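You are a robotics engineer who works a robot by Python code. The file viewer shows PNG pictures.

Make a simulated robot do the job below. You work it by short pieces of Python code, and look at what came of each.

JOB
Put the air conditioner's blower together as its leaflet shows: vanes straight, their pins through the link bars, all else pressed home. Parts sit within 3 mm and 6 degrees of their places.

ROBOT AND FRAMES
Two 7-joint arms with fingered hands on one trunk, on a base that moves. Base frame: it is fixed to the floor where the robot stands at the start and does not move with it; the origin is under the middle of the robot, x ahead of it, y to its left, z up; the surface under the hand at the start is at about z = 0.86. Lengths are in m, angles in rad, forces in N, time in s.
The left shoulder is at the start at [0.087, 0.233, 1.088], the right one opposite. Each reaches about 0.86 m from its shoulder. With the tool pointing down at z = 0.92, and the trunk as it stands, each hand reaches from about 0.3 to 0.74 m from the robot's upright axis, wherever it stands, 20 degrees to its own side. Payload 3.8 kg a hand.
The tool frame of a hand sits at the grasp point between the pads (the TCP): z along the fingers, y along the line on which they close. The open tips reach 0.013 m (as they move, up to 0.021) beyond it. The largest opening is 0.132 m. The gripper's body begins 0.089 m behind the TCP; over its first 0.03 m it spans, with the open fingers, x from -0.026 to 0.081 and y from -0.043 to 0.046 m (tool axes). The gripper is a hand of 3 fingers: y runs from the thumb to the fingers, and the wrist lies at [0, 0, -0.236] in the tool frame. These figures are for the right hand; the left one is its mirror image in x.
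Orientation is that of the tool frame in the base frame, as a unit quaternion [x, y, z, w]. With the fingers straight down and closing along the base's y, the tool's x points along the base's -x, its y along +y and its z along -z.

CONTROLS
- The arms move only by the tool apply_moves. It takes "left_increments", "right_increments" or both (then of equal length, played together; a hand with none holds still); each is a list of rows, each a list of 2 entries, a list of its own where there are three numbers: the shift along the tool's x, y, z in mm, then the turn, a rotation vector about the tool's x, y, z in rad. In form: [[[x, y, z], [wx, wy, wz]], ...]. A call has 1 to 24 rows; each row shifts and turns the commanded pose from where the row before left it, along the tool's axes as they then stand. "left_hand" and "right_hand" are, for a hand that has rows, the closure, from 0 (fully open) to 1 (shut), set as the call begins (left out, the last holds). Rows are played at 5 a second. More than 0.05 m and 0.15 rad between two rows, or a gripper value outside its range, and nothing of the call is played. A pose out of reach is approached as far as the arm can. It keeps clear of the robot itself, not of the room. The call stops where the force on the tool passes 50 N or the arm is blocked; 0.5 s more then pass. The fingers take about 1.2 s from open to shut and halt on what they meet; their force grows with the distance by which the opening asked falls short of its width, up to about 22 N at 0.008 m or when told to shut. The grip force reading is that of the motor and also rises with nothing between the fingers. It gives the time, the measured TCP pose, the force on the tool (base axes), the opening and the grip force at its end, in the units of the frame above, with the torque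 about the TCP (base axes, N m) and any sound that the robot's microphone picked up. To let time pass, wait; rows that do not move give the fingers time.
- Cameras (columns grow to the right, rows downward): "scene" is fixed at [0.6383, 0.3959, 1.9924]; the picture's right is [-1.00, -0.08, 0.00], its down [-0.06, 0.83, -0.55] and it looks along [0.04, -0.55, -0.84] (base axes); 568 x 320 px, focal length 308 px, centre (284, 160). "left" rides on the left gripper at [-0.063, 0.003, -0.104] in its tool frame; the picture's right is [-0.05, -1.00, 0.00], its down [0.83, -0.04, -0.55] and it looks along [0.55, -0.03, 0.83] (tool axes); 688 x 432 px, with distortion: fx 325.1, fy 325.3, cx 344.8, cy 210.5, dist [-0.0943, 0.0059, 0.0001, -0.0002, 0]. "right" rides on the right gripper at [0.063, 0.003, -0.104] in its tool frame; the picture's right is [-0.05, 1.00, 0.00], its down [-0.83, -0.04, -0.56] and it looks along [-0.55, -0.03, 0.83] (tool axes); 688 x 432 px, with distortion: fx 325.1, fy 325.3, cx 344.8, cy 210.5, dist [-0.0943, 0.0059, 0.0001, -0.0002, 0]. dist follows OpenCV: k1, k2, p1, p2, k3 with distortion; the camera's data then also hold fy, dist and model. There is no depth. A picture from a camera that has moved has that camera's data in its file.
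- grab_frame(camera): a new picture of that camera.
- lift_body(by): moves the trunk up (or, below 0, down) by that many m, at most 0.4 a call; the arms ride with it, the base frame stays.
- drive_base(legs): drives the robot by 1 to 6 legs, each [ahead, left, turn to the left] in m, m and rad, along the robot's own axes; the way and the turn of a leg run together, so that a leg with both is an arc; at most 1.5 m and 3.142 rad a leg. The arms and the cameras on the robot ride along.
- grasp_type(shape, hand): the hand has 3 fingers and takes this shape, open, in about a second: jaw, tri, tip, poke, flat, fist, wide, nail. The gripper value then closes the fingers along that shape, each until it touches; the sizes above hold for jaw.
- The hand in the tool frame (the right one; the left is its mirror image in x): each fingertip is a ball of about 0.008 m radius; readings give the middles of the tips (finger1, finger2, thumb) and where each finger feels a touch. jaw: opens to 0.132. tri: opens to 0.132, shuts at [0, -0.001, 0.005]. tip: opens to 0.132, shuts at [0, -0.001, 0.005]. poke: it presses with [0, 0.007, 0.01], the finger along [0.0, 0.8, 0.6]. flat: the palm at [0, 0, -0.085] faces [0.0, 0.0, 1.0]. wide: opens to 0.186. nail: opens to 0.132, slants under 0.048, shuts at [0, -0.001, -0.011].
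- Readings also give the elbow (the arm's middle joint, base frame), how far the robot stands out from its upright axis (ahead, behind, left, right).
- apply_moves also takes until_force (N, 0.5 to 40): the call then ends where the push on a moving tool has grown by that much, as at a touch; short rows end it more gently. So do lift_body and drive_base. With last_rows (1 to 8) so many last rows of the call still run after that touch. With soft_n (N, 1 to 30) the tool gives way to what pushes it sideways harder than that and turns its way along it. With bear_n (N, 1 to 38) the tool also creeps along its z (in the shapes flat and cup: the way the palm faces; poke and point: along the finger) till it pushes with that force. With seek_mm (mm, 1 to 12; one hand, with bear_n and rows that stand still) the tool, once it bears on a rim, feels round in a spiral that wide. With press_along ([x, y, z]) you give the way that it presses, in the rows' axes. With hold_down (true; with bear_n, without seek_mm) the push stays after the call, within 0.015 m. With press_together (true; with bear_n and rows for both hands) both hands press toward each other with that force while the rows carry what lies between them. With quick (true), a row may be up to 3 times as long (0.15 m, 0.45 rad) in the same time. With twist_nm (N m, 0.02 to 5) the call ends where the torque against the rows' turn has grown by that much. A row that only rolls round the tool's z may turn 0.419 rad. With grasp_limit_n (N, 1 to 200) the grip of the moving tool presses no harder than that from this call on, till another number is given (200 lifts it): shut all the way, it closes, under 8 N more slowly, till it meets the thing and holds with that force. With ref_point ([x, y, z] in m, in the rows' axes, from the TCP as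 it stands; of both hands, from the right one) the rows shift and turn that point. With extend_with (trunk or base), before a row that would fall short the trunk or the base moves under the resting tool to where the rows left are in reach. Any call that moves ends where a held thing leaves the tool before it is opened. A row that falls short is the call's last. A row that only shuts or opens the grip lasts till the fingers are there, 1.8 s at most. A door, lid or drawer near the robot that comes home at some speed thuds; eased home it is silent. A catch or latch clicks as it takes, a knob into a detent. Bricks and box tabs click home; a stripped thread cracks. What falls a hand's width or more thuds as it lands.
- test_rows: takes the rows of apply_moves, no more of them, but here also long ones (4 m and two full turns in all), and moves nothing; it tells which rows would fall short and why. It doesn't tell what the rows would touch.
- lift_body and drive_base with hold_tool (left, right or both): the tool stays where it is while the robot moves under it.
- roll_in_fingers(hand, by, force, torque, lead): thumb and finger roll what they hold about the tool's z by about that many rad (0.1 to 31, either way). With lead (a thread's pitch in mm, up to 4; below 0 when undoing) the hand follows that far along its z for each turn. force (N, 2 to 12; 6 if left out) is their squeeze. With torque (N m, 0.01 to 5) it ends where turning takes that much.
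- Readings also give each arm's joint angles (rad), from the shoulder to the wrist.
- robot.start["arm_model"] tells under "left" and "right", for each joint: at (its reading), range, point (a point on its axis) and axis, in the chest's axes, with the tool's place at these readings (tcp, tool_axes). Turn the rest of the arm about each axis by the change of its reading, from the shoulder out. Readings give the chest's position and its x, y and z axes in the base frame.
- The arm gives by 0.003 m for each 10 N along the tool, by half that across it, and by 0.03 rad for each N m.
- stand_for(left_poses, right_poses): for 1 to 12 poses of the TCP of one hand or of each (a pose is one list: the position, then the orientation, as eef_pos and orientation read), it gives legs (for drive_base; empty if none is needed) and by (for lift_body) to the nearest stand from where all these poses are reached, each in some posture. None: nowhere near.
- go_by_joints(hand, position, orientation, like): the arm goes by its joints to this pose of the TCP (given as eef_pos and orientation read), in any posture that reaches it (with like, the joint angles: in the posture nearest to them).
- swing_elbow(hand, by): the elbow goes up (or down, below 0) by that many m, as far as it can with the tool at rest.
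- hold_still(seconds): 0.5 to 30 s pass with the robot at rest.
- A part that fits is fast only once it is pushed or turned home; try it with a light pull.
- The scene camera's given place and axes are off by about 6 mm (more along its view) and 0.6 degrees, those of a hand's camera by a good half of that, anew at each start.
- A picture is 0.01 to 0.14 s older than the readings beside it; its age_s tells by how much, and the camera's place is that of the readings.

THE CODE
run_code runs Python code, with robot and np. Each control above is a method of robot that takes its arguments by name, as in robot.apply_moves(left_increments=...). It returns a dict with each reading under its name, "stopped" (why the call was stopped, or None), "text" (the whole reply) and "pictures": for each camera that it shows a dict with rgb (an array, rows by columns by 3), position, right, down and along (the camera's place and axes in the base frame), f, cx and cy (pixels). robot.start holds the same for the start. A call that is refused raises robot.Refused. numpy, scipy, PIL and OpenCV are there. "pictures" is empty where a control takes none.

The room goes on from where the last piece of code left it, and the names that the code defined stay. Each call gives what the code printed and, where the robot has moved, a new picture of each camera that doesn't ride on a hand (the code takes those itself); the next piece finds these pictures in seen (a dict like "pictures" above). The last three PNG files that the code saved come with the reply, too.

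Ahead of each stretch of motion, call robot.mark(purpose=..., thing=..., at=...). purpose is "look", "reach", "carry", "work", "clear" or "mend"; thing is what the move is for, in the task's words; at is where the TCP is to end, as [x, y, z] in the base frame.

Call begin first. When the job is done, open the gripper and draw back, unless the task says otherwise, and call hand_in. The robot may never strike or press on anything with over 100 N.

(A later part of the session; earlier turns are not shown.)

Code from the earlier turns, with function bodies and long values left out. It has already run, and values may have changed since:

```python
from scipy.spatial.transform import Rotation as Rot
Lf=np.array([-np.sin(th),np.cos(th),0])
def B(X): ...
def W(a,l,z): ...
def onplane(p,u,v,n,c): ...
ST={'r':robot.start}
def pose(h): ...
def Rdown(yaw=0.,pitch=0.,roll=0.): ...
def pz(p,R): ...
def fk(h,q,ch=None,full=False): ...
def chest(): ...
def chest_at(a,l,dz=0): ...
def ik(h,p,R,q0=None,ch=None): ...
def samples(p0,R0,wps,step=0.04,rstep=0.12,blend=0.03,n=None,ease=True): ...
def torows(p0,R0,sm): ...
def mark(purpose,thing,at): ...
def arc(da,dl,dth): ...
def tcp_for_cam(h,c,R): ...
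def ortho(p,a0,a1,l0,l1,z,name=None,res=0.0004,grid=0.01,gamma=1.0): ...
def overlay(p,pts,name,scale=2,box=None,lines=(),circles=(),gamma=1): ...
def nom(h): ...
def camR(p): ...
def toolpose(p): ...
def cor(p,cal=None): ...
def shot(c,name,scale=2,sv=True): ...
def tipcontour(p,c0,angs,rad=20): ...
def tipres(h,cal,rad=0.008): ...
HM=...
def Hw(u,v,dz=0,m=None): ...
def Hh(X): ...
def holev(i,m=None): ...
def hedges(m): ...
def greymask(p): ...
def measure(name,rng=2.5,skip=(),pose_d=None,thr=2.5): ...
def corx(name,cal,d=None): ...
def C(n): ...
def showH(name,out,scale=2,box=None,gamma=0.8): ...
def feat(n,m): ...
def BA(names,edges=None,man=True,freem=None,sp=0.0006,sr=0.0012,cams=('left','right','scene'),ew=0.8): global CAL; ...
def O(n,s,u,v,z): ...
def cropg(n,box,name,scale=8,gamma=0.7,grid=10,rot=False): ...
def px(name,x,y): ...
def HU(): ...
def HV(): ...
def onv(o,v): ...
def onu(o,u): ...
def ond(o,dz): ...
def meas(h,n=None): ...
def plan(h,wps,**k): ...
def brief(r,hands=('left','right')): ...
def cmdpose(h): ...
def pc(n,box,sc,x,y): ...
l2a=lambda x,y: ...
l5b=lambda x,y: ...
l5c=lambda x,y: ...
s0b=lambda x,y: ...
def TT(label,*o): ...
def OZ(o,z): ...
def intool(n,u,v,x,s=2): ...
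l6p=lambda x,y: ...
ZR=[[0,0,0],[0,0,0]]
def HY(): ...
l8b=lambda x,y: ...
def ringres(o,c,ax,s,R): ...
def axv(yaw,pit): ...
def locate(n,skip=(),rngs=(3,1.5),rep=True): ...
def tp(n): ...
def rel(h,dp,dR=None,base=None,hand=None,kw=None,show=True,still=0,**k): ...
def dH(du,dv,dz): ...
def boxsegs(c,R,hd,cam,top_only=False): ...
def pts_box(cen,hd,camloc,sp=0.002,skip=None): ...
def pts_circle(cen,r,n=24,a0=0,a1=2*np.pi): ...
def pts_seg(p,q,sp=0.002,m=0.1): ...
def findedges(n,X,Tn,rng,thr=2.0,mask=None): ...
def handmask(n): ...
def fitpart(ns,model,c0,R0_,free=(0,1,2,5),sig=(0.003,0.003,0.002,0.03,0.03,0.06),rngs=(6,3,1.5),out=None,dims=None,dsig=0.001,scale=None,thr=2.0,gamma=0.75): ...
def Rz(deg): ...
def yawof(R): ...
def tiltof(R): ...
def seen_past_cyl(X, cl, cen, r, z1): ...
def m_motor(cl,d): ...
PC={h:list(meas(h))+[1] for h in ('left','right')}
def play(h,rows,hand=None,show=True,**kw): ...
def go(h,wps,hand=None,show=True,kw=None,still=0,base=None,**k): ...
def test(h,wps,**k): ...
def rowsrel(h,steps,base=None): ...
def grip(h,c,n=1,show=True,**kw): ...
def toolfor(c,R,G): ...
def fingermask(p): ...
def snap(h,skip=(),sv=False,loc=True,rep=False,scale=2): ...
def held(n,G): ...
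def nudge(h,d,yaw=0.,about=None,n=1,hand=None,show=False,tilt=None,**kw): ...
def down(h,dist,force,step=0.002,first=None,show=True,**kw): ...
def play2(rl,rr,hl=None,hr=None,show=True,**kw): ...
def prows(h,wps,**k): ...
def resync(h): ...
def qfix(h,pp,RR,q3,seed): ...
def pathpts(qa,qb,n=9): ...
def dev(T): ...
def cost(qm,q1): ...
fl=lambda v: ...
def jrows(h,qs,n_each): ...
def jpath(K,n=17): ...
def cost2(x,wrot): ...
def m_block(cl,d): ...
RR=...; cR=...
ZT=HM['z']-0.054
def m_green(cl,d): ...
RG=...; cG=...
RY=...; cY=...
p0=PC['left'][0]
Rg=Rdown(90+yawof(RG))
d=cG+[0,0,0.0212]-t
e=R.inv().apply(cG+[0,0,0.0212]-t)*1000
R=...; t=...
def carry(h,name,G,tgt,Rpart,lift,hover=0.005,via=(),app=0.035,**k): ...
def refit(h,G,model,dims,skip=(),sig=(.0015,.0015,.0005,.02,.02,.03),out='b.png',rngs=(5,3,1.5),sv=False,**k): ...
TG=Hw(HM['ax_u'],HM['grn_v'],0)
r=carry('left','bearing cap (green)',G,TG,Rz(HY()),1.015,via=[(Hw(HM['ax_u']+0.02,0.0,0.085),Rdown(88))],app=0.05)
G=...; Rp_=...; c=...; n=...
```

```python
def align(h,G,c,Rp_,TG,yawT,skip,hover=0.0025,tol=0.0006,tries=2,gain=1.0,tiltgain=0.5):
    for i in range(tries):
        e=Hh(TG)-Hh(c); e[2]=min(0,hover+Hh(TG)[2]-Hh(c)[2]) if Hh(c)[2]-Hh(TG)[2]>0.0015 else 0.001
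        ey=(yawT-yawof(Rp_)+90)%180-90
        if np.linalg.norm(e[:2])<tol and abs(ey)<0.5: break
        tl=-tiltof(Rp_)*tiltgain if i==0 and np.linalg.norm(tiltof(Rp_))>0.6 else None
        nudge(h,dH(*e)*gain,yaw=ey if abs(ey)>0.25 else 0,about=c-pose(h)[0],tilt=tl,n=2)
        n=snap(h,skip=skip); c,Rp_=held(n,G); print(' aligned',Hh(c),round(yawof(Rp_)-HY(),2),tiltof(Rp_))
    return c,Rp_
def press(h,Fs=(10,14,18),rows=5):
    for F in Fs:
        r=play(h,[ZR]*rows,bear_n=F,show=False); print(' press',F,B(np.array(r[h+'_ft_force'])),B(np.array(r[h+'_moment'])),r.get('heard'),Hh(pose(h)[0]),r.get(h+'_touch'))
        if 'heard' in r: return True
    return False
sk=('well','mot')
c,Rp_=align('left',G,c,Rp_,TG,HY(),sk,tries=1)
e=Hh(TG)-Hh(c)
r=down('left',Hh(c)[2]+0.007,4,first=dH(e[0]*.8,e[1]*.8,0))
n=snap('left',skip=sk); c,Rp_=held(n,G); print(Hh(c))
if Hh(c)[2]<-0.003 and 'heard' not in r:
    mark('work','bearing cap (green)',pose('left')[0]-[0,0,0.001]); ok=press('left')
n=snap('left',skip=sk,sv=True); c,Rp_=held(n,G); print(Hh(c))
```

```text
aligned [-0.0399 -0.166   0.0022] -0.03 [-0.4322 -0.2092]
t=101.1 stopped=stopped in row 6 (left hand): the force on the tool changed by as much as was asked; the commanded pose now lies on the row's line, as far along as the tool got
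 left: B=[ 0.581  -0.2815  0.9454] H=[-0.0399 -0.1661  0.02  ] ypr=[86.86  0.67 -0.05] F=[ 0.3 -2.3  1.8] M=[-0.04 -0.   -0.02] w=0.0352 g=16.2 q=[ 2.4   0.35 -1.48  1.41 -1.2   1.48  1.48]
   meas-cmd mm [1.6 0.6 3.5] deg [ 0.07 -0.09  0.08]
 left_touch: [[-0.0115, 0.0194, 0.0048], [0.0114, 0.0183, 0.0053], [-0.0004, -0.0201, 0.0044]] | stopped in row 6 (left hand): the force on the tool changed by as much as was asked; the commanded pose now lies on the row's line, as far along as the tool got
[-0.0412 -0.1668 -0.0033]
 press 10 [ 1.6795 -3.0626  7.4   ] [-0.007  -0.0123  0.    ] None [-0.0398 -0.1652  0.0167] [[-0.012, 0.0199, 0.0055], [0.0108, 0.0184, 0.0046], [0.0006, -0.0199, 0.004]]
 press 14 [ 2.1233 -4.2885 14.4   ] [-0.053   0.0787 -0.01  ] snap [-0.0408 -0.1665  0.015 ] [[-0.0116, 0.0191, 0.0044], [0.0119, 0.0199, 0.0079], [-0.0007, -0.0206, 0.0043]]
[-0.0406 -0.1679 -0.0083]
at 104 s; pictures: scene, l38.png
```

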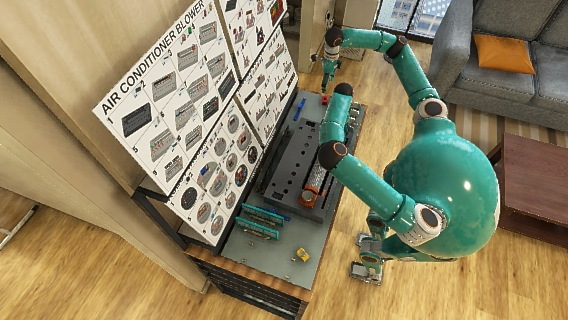

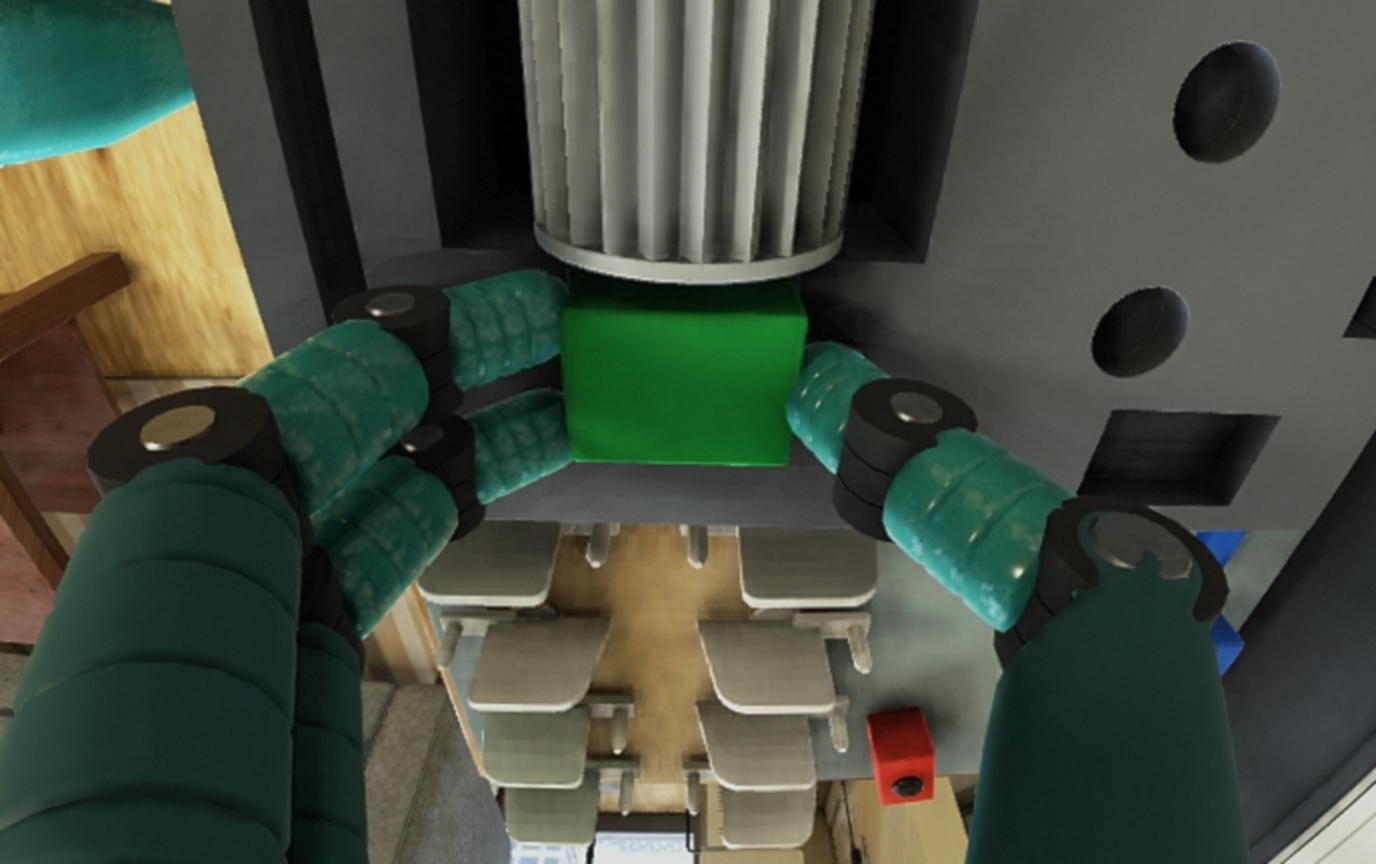

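```python
cropg('l35',(205,235,465,420),'a.png',6,gamma=0.9); cropg('r6',(180,60,430,310),'b.png',5.5,gamma=0.9); cropg('l1',(565,45,688,215),'c.png',7,gamma=0.9)
```

```text
at 104 s; pictures: a.png, b.png, c.png
```

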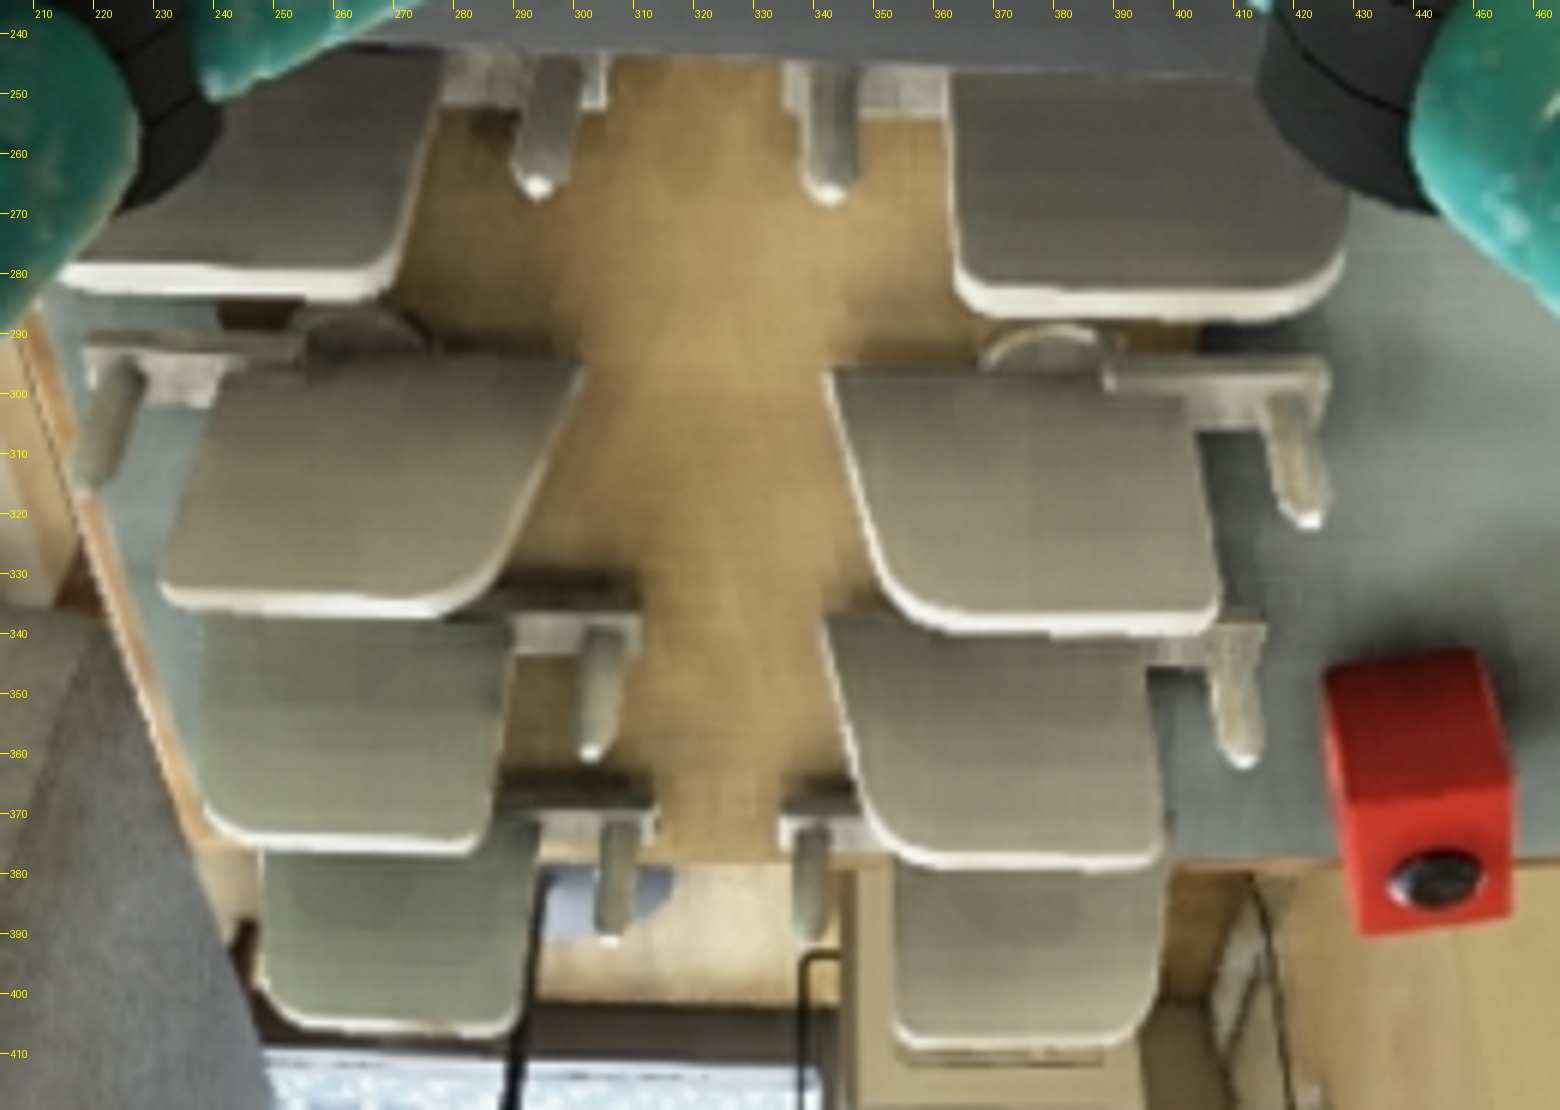

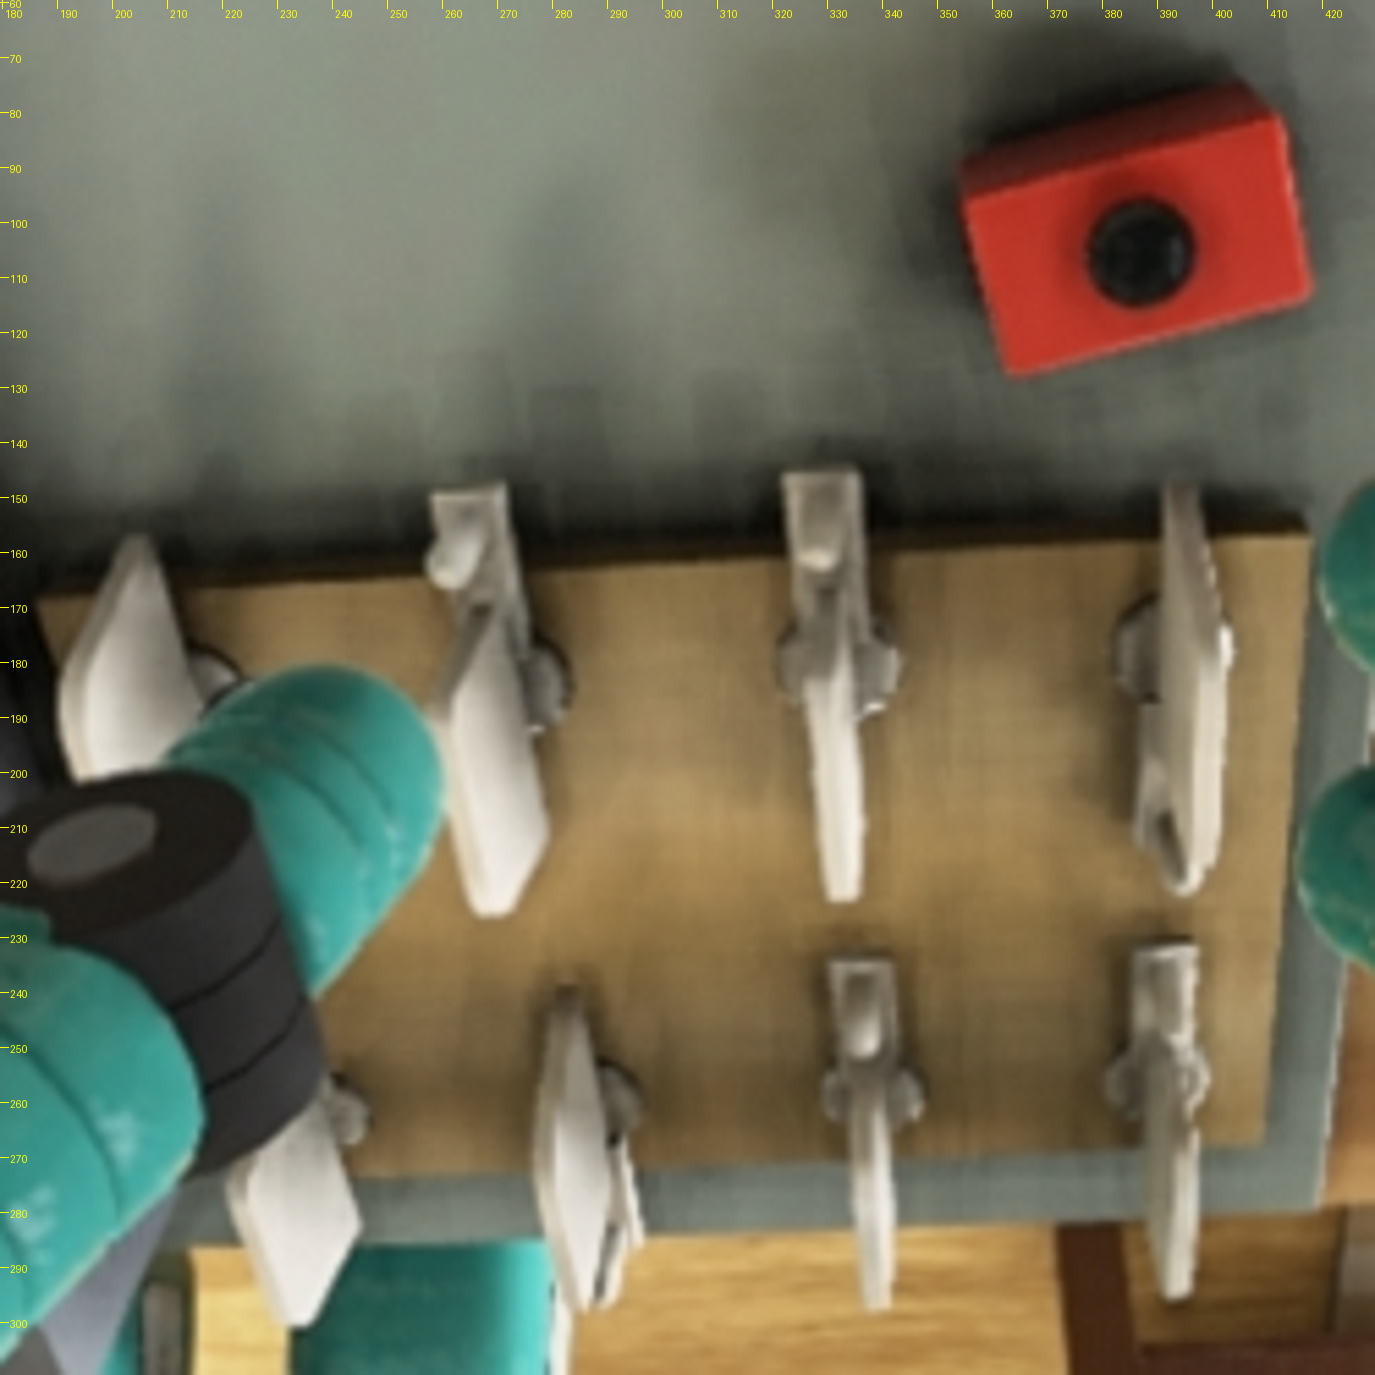

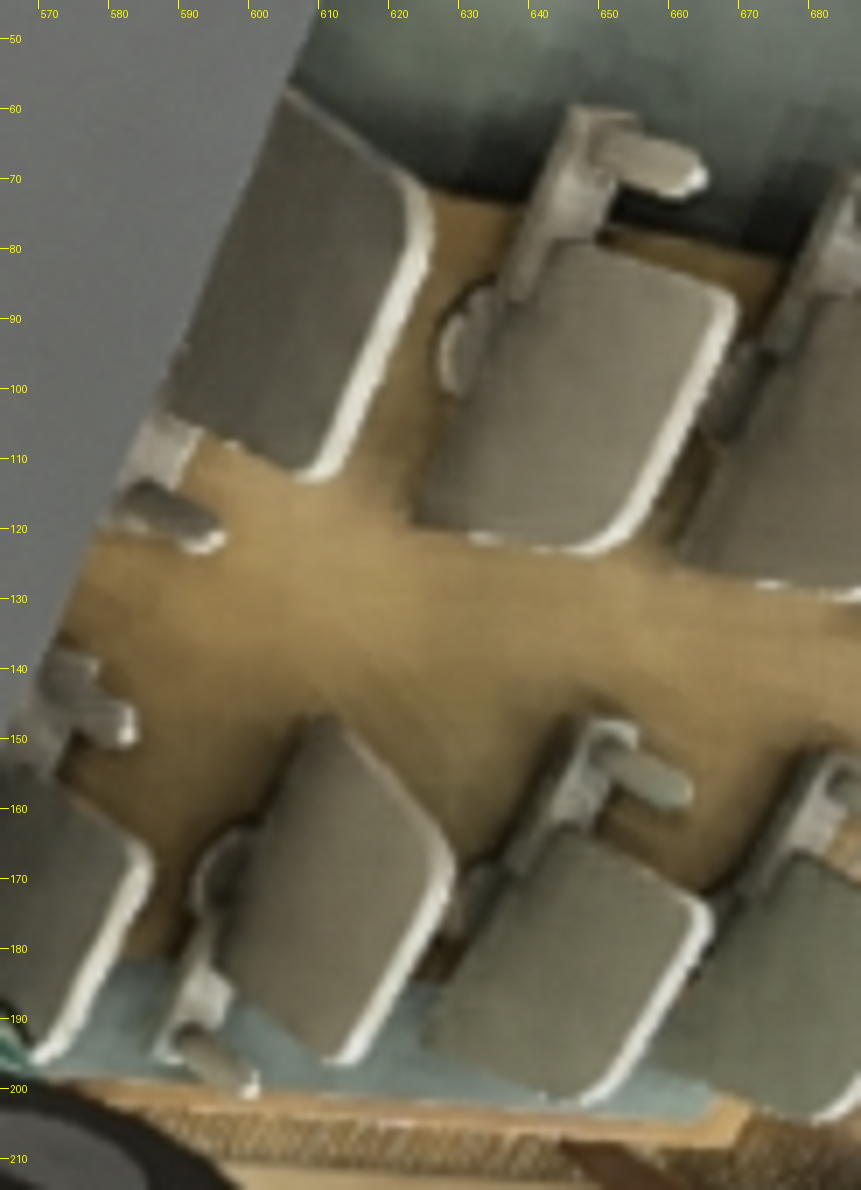

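```python
a35=lambda x,y:pc('l35',(205,235),6,x,y); b6=lambda x,y:pc('r6',(180,60),5.5,x,y); c1=lambda x,y:pc('l1',(565,45),7,x,y)
tip=TT('pin tip',a35(1310,520),b6(452,575),c1(698,181))
TT('pin tip 3',a35(1243,762),b6(820,562)); TT('pin tip n3',a35(590,755),b6(864,1048),c1(684,792))
TT('crank corner L',a35(1330,378),b6(432,494),c1(585,110)); TT('crank corner R',a35(1322,425),b6(505,490),c1(635,117))
lv=B(tip)[1]
def onl(o,l): return B(onplane(*o,Lf,l))
for nm,o in [('tail bottom',a35(828,370)),('tail up',a35(880,570)),('top a',a35(935,616)),('top b',a35(1200,620)),('front up',a35(1215,600)),('front bottom',a35(1178,395))]: print(nm,onl(o,lv+0.002))
for nm,o in [('tail bottom',c1(414,524)),('top tail',c1(605,540)),('top front',c1(720,296)),('front bottom',c1(575,240))]: print(nm,onl(o,lv+0.002))
print('pin base',onl(a35(1292,400),lv+0.002),'crank bottom',onl(a35(1325,360),lv+0.005))
for z in (0.880,0.884,0.888):
    print(z,'hub3',OZ(b6(778,668),z),OZ(b6(902,662),z),'hub2',OZ(a35(985,368),z),OZ(a35(1050,328),z),OZ(b6(570,685),z))
TT('rack corner',b6(1310,537),(C('r1'),836/2-.25,294/2-.25),(C('r0'),407/2-.25,316/2-.25))
cR,RR,dR_=fitpart(['r1','r6','l35'],m_block,cR,RR,free=(0,1,5),dims=[0.020,0.012,0.025],dsig=0.001,rngs=(3,1.5),out='a.png'); print(B(cR),yawof(RR))
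cropg('l19',(560,70,688,230),'b.png',7,gamma=0.55)
```

```text
pin tip [ 0.6399 -0.412   0.9028] [0.3 0.2 0.5]
pin tip 3 [ 0.6391 -0.4611  0.9033] [0. 0.]
pin tip n3 [ 0.5548 -0.461   0.9028] [0.8 0.2 0.6]
crank corner L [ 0.6447 -0.4064  0.8858] [0.  0.2 0.2]
crank corner R [ 0.6449 -0.4162  0.8849] [0.6 0.6 0.2]
tail bottom [ 0.5842 -0.41    0.8821]
tail up [ 0.5903 -0.41    0.911 ]
top a [ 0.5962 -0.41    0.9168]
top b [ 0.625  -0.41    0.9172]
front up [ 0.627  -0.41    0.9146]
front bottom [ 0.6267 -0.41    0.8855]
tail bottom [ 0.5848 -0.41    0.8832]
top tail [ 0.5941 -0.41    0.9159]
top front [ 0.6274 -0.41    0.9162]
front bottom [ 0.6281 -0.41    0.8895]
pin base [ 0.6405 -0.41    0.8862] crank bottom [ 0.6448 -0.407   0.8825]
0.88 hub3 [ 0.6112 -0.4515  0.88  ] [ 0.6111 -0.4703  0.88  ] hub2 [ 0.6036 -0.4116  0.88  ] [ 0.6111 -0.4043  0.88  ] [ 0.6103 -0.4196  0.88  ]
0.884 hub3 [ 0.6134 -0.452   0.884 ] [ 0.6133 -0.4704  0.884 ] hub2 [ 0.6031 -0.4071  0.884 ] [ 0.6104 -0.4     0.884 ] [ 0.6124 -0.4205  0.884 ]
0.888 hub3 [ 0.6155 -0.4524  0.888 ] [ 0.6154 -0.4706  0.888 ] hub2 [ 0.6027 -0.4026  0.888 ] [ 0.6098 -0.3957  0.888 ] [ 0.6146 -0.4215  0.888 ]
rack corner [ 0.6277 -0.5319  0.8784] [0.6 1.4 1.3]
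fit: 374 pts, med 0.29px, inl 0.92; shift mm/mrad [  0.7  -0.4 -12.8] dims [19.9 11.6 23.7]
[ 0.6755 -0.5041  0.8711] 102.82779468269446
at 104 s; pictures: a.png, b.png
```

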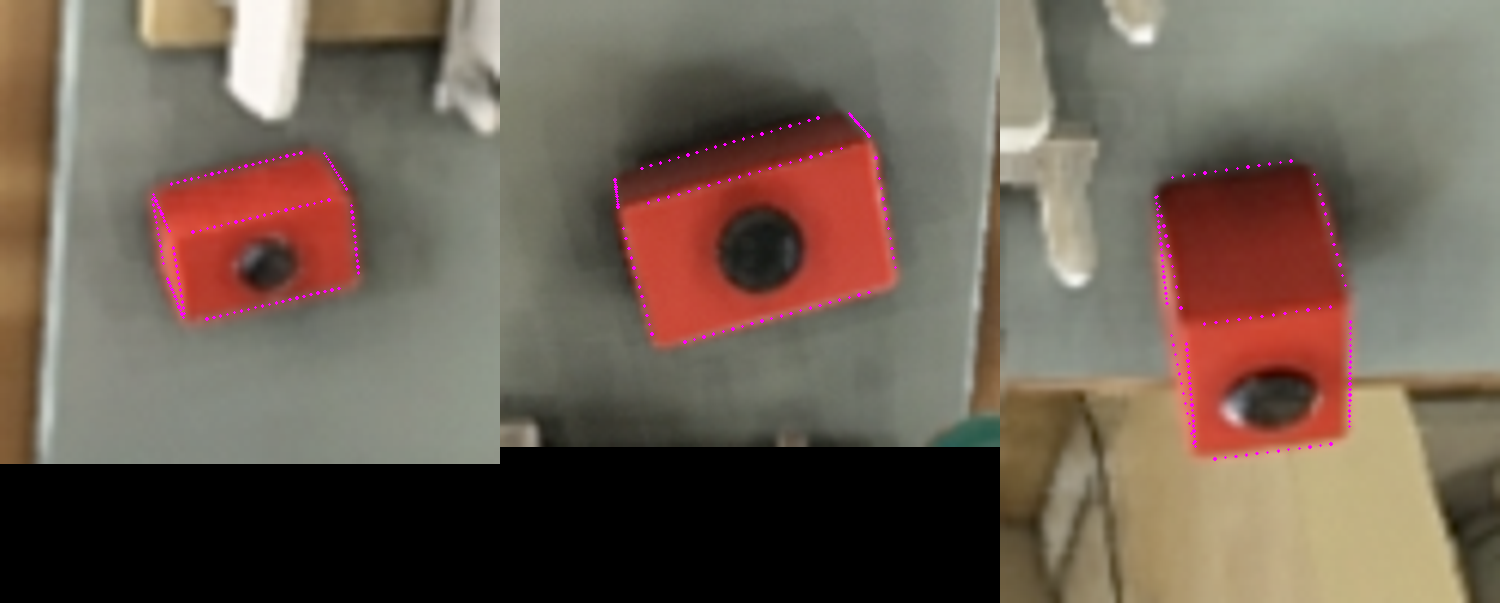

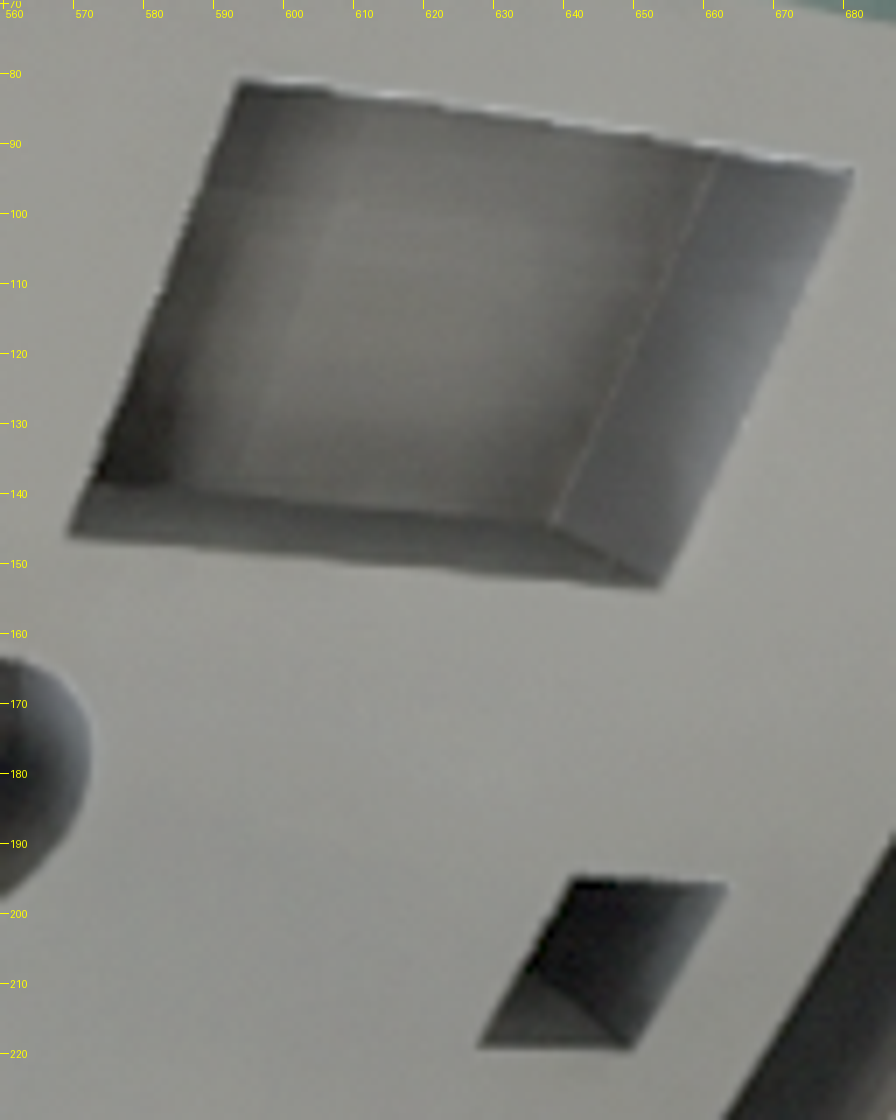

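```python
o=pc('l19',(560,70),7,551,522); print('block pocket depth',onu(o,HM['blk_u']+HM['blk_du']),onv(o,HM['blk_v']-HM['blk_dv']))
mark('clear','bearing cap (green)',pose('left')[0]+[0,0,0.05])
grip('left',0.64,show=False); print(ST['r'].get('heard'))
resync('left'); PC['left'][0]=PC['left'][0]-[0,0,0.002]; p0,R0=PC['left'][:2]
RgY=Rdown(yawof(RY)); RgR=Rdown(yawof(RR)+90)
wl=[(p0+[0,0,0.06],R0),(W(0.57,0.05,1.02),Rdown(20)),(cY+[0,0,0.11],RgY),(cY+[0,0,0.07],RgY)]
wr=[(cR+[0,0,0.11],RgR),(cR+[0,0,0.07],RgR)]
if test('left',wl,n=22) and test('right',wr):
    mark('reach','yellow block',cY+[0,0,0.026])
    r=play2(prows('left',wl,n=23,blend=0.015),prows('right',wr,n=12,blend=0.015),hl=0.70,hr=0.59)
    nl=snap('left',skip=('well','mot','grn'),sv=True,rep=True); nr=snap('right',skip=('well','mot','grn','out'),sv=True,rep=True)
```

```text
block pocket depth [ 0.0907  0.1769 -0.0098] [ 0.0921  0.1764 -0.0111]
None
22 rows: every row is in reach
5 rows: every row is in reach
t=110.6 stopped=None
 left: B=[0.5459 0.2376 0.9364] H=[-0.0938  0.3514  0.011 ] ypr=[-28.55  -0.34   0.23] F=[-0.1  0.1 -0.4] M=[-0.02  0.   -0.01] w=0.0393 g=0.1 q=[ 1.78  1.93 -1.18  2.18 -1.26  1.52 -1.38]
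   meas-cmd mm [-1.4  1.7 -5. ] deg [0.37 0.19 0.25]
 right: B=[ 0.675  -0.5046  0.9411] H=[ 0.062  -0.3857  0.0157] ypr=[-167.36   -0.11   -0.  ] F=[-1.3 -0.3 -0.2] M=[ 0.    0.02 -0.01] w=0.0537 g=0.2 q=[ 1.73  1.55 -1.06  1.7  -1.39  1.68 -1.2 ]
   meas-cmd mm [-0.5 -0.5 -0. ] deg [ 0.03 -0.11 -0.19]
l39 edges 0 med None corr vs mean reading mm [0. 0. 0.] mrad [0. 0. 0.]
r7 edges 0 med None corr vs mean reading mm [0. 0. 0.] mrad [0. 0. 0.]
at 111 s; pictures: scene, l39.png, r7.png
```

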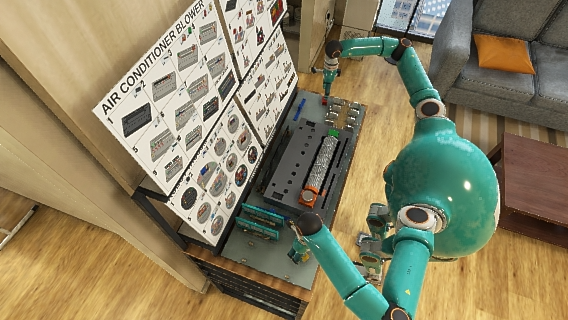

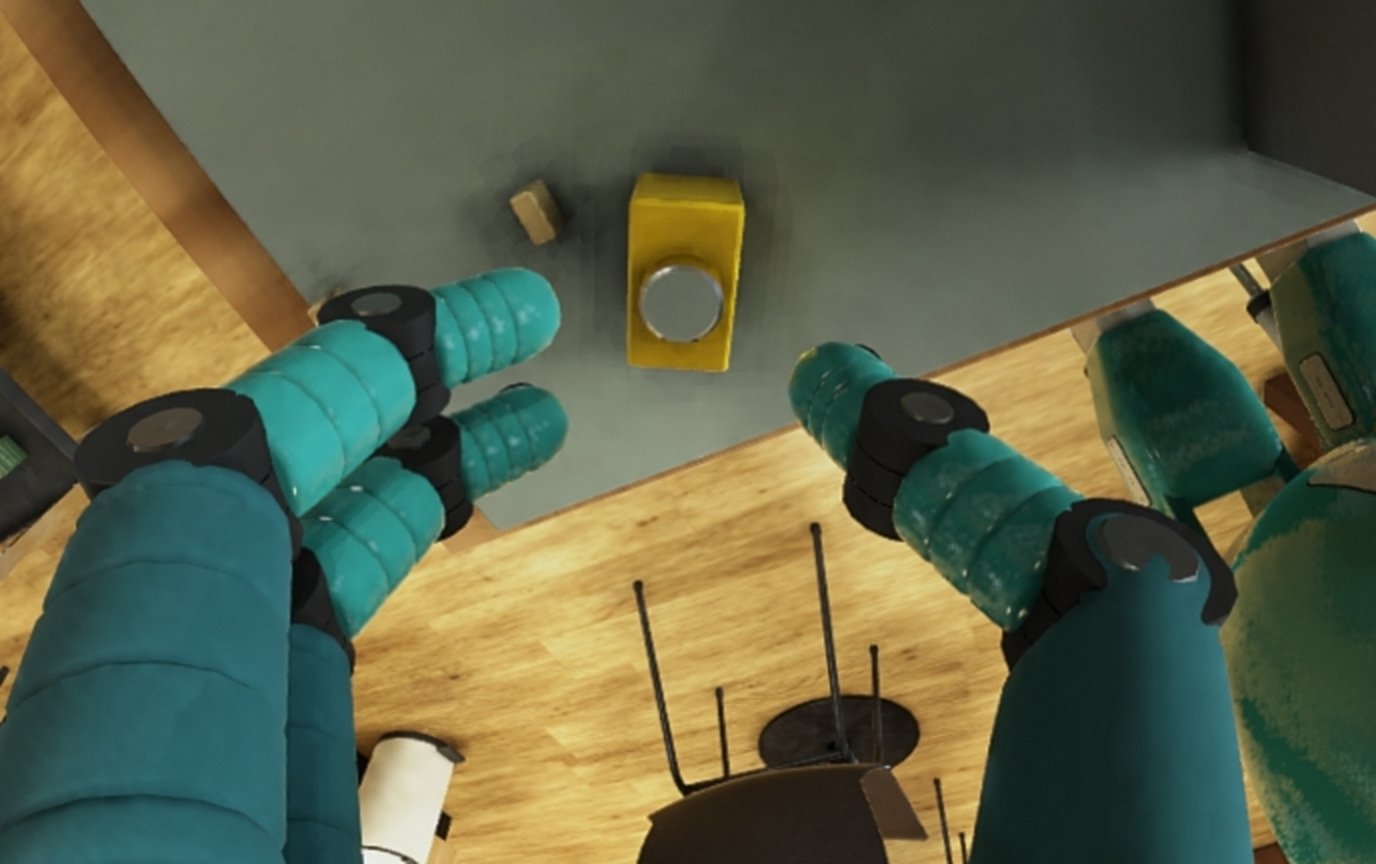

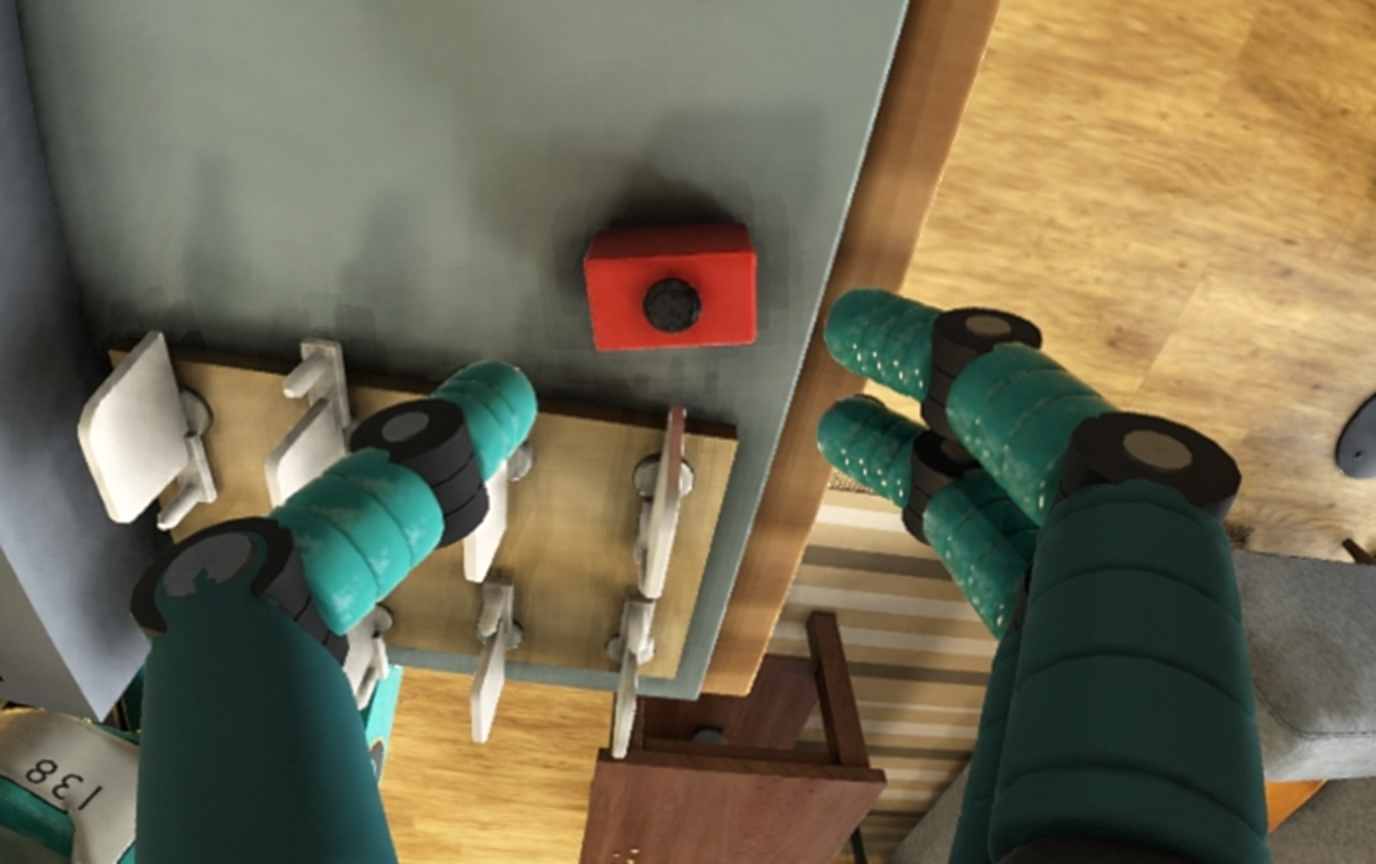

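```python
DB=[0.020,0.012,0.024]
cY,RY,_=fitpart([nl],m_block,np.r_[cY[:2],ZT],RY,free=(0,1,5),dims=DB,dsig=0.0002,rngs=(4,1.5),out='a.png')
cR,RR,_=fitpart([nr],m_block,np.r_[cR[:2],ZT],RR,free=(0,1,5),dims=DB,dsig=0.0002,rngs=(4,1.5),out='b.png')
print(B(cY),yawof(RY),B(cR),yawof(RR))
def relrows(h,n,p1,R1,**k):
    t,R=tp(n); p0,R0=PC[h][:2]; dyaw=B((R1*R.inv()).as_rotvec())[2]
    return torows(p0,R0,samples(p0,R0,[(p0+(p1-t)*[1,1,0.5],Rot.from_euler('z',dyaw)*R0),(p0+p1-t,Rot.from_euler('z',dyaw)*R0)],blend=0.005,**k))
gy=cY+[0,0,0.0255]; gr=cR+[0,0,0.0255]
r=play2(relrows('left',nl,gy,Rdown(yawof(RY)),n=5),relrows('right',nr,gr,Rdown(yawof(RR)+90),n=5))
nl=snap('left',loc=False); nr=snap('right',loc=False)
el=tp(nl)[1].inv().apply(gy-tp(nl)[0])*1000; er=tp(nr)[1].inv().apply(gr-tp(nr)[0])*1000; print(el,er)
if max(np.linalg.norm(el),np.linalg.norm(er))<5:
    r=play2([[fl(el*0.8),[0,0,0]]]+[ZR]*5,[[fl(er*0.8),[0,0,0]]],hl=1,hr=1,grasp_limit_n=18); print(r['left_fingertips'],r['right_fingertips'])
    nl=snap('left',loc=False); nr=snap('right',loc=False)
    cY,RY,_=fitpart([nl],m_block,cY,RY,free=(0,1,5),dims=DB,dsig=0.0002,rngs=(6,3,1.5),out='a.png')
    cR,RR,_=fitpart([nr],m_block,cR,RR,free=(0,1,5),dims=DB,dsig=0.0002,rngs=(6,3,1.5),out='b.png')
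    t,R=tp(nl); GY=(R.inv().apply(cY-t),R.inv()*RY); t,R=tp(nr); GR=(R.inv().apply(cR-t),R.inv()*RR); print(GY[0],GR[0])
```

```text
fit: 100 pts, med 0.22px, inl 0.85; shift mm/mrad [-0.2  0.  -0.5] dims [19.7 11.9 23.9]
fit: 111 pts, med 0.20px, inl 0.93; shift mm/mrad [ 0.1  0.6 -3.2] dims [20.1 11.8 23.9]
[0.5472 0.2361 0.8714] -28.83062651994887 [ 0.6749 -0.5041  0.8714] 102.6419037129457
Traceback (most recent call last):
  File "code68", line 10, in <module>
    r=play2(relrows('left',nl,gy,Rdown(yawof(RY)),n=5),relrows('right',nr,gr,Rdown(yawof(RR)+90),n=5))
            ~~~~~~~^^^^^^^^^^^^^^^^^^^^^^^^^^^^^^^^^^^
TypeError: relrows() got multiple values for argument 'n'
at 111 s; pictures: a.png, b.png
```

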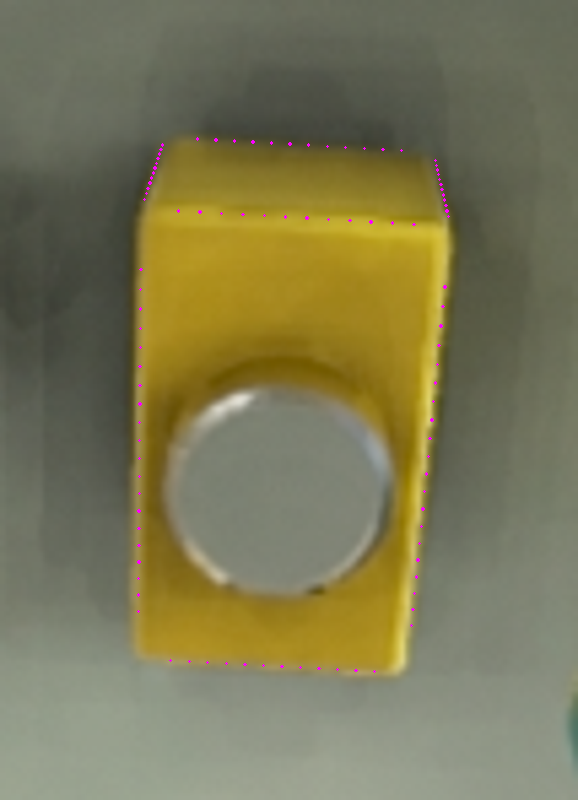

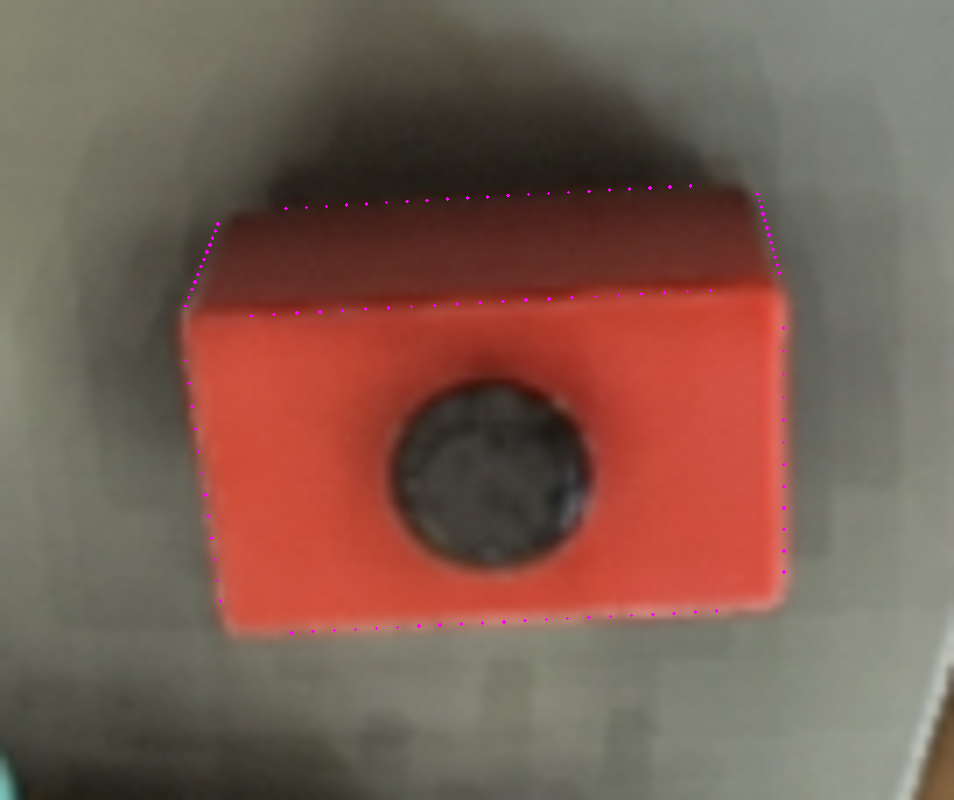

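```python
def relrows(h,nm,p1,R1,**k):
    t,R=tp(nm); p0,R0=PC[h][:2]; dyaw=B((R1*R.inv()).as_rotvec())[2]
    return torows(p0,R0,samples(p0,R0,[(p0+(p1-t)*[1,1,0.5],Rot.from_euler('z',dyaw)*R0),(p0+p1-t,Rot.from_euler('z',dyaw)*R0)],blend=0.005,**k))
r=play2(relrows('left',nl,gy,Rdown(yawof(RY)),n=5),relrows('right',nr,gr,Rdown(yawof(RR)+90),n=5))
nl=snap('left',loc=False); nr=snap('right',loc=False)
el=tp(nl)[1].inv().apply(gy-tp(nl)[0])*1000; er=tp(nr)[1].inv().apply(gr-tp(nr)[0])*1000; print(el,er)
if max(np.linalg.norm(el),np.linalg.norm(er))<5:
    r=play2([[fl(el*0.8),[0,0,0]]]+[ZR]*5,[[fl(er*0.8),[0,0,0]]],hl=1,hr=1,grasp_limit_n=18); print(r['left_fingertips'],r['right_fingertips'])
    nl=snap('left',loc=False); nr=snap('right',loc=False)
    cY,RY,_=fitpart([nl],m_block,cY,RY,free=(0,1,5),dims=DB,dsig=0.0002,rngs=(6,3,1.5),out='a.png')
    cR,RR,_=fitpart([nr],m_block,cR,RR,free=(0,1,5),dims=DB,dsig=0.0002,rngs=(6,3,1.5),out='b.png')
    t,R=tp(nl); GY=(R.inv().apply(cY-t),R.inv()*RY); t,R=tp(nr); GR=(R.inv().apply(cR-t),R.inv()*RR); print(GY[0],GR[0])
```

```text
t=112.1 stopped=None
 left: B=[0.5457 0.2354 0.8998] H=[-0.0939  0.3491 -0.0256] ypr=[-29.06  -0.13   0.32] F=[ 0.4 -0.8  0.2] M=[ 0.03 -0.   -0.01] w=0.0393 g=0.0 q=[ 1.69  1.93 -1.17  2.21 -1.32  1.44 -1.37]
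   meas-cmd mm [-2.   0.5 -0.4] deg [ 0.27 -0.08 -0.09]
 right: B=[ 0.6748 -0.5015  0.8949] H=[ 0.0617 -0.3826 -0.0305] ypr=[-167.14    0.     -0.11] F=[0.4 0.7 1. ] M=[-0.02 -0.01  0.03] w=0.0537 g=0.0 q=[ 1.67  1.55 -1.08  1.74 -1.43  1.59 -1.18]
   meas-cmd mm [-1.   1.  -2.1] deg [0.11 0.05 0.15]
[-0.2038  1.4029  2.8684] [ 0.1728  2.2866 -2.3008]
t=113.6 stopped=None
 left: B=[0.5465 0.2365 0.8966] H=[-0.0932  0.3503 -0.0288] ypr=[-29.06  -0.13   0.32] F=[ 0.6 -1.   0.1] M=[ 0.   -0.01 -0.01] w=0.0203 g=17.9 q=[ 1.68  1.93 -1.17  2.21 -1.32  1.43 -1.38]
   meas-cmd mm [-1.3  0.6 -1.2] deg [ 0.21 -0.06 -0.07]
 right: B=[ 0.6757 -0.5044  0.8979] H=[ 0.0627 -0.3855 -0.0275] ypr=[-167.14    0.     -0.11] F=[-0.1  0.1 -0.1] M=[-0.03 -0.01 -0.02] w=0.0357 g=18.1 q=[ 1.68  1.55 -1.08  1.73 -1.43  1.6  -1.18]
   meas-cmd mm [-0.3 -0.5 -0.2] deg [0.08 0.04 0.12]
 left_mean force: [0.13, -0.01, 0.13] | left_touch: [[-0.0121, 0.0117, 0.0047], [0.0111, 0.0119, 0.0046], [-0.0005, -0.0113, 0.0039]] | right_mean force: [0.08, -0.12, -0.18] | right_touch: [[0.0118, 0.0199, 0.0047], [-0.011, 0.0202, 0.005], [0.0005, -0.0194, 0.004]]
[[-0.0116, 0.0175, 0.005], [0.0121, 0.018, 0.0048], [0.0002, -0.018, 0.0042]] [[0.0113, 0.0257, 0.0052], [-0.0116, 0.0258, 0.0045], [-0.0008, -0.0261, 0.003]]
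fit: 72 pts, med 0.20px, inl 0.85; shift mm/mrad [ -1.4   0.1 -13.5] dims [19.8 11.9 23.8]
fit: 79 pts, med 0.15px, inl 0.96; shift mm/mrad [-0.8  0.5  9.9] dims [20.2 11.9 24.1]
[ 0.0006 -0.0003  0.0249] [-0.0015  0.0002  0.0257]
at 114 s; pictures: scene, a.png, b.png
```

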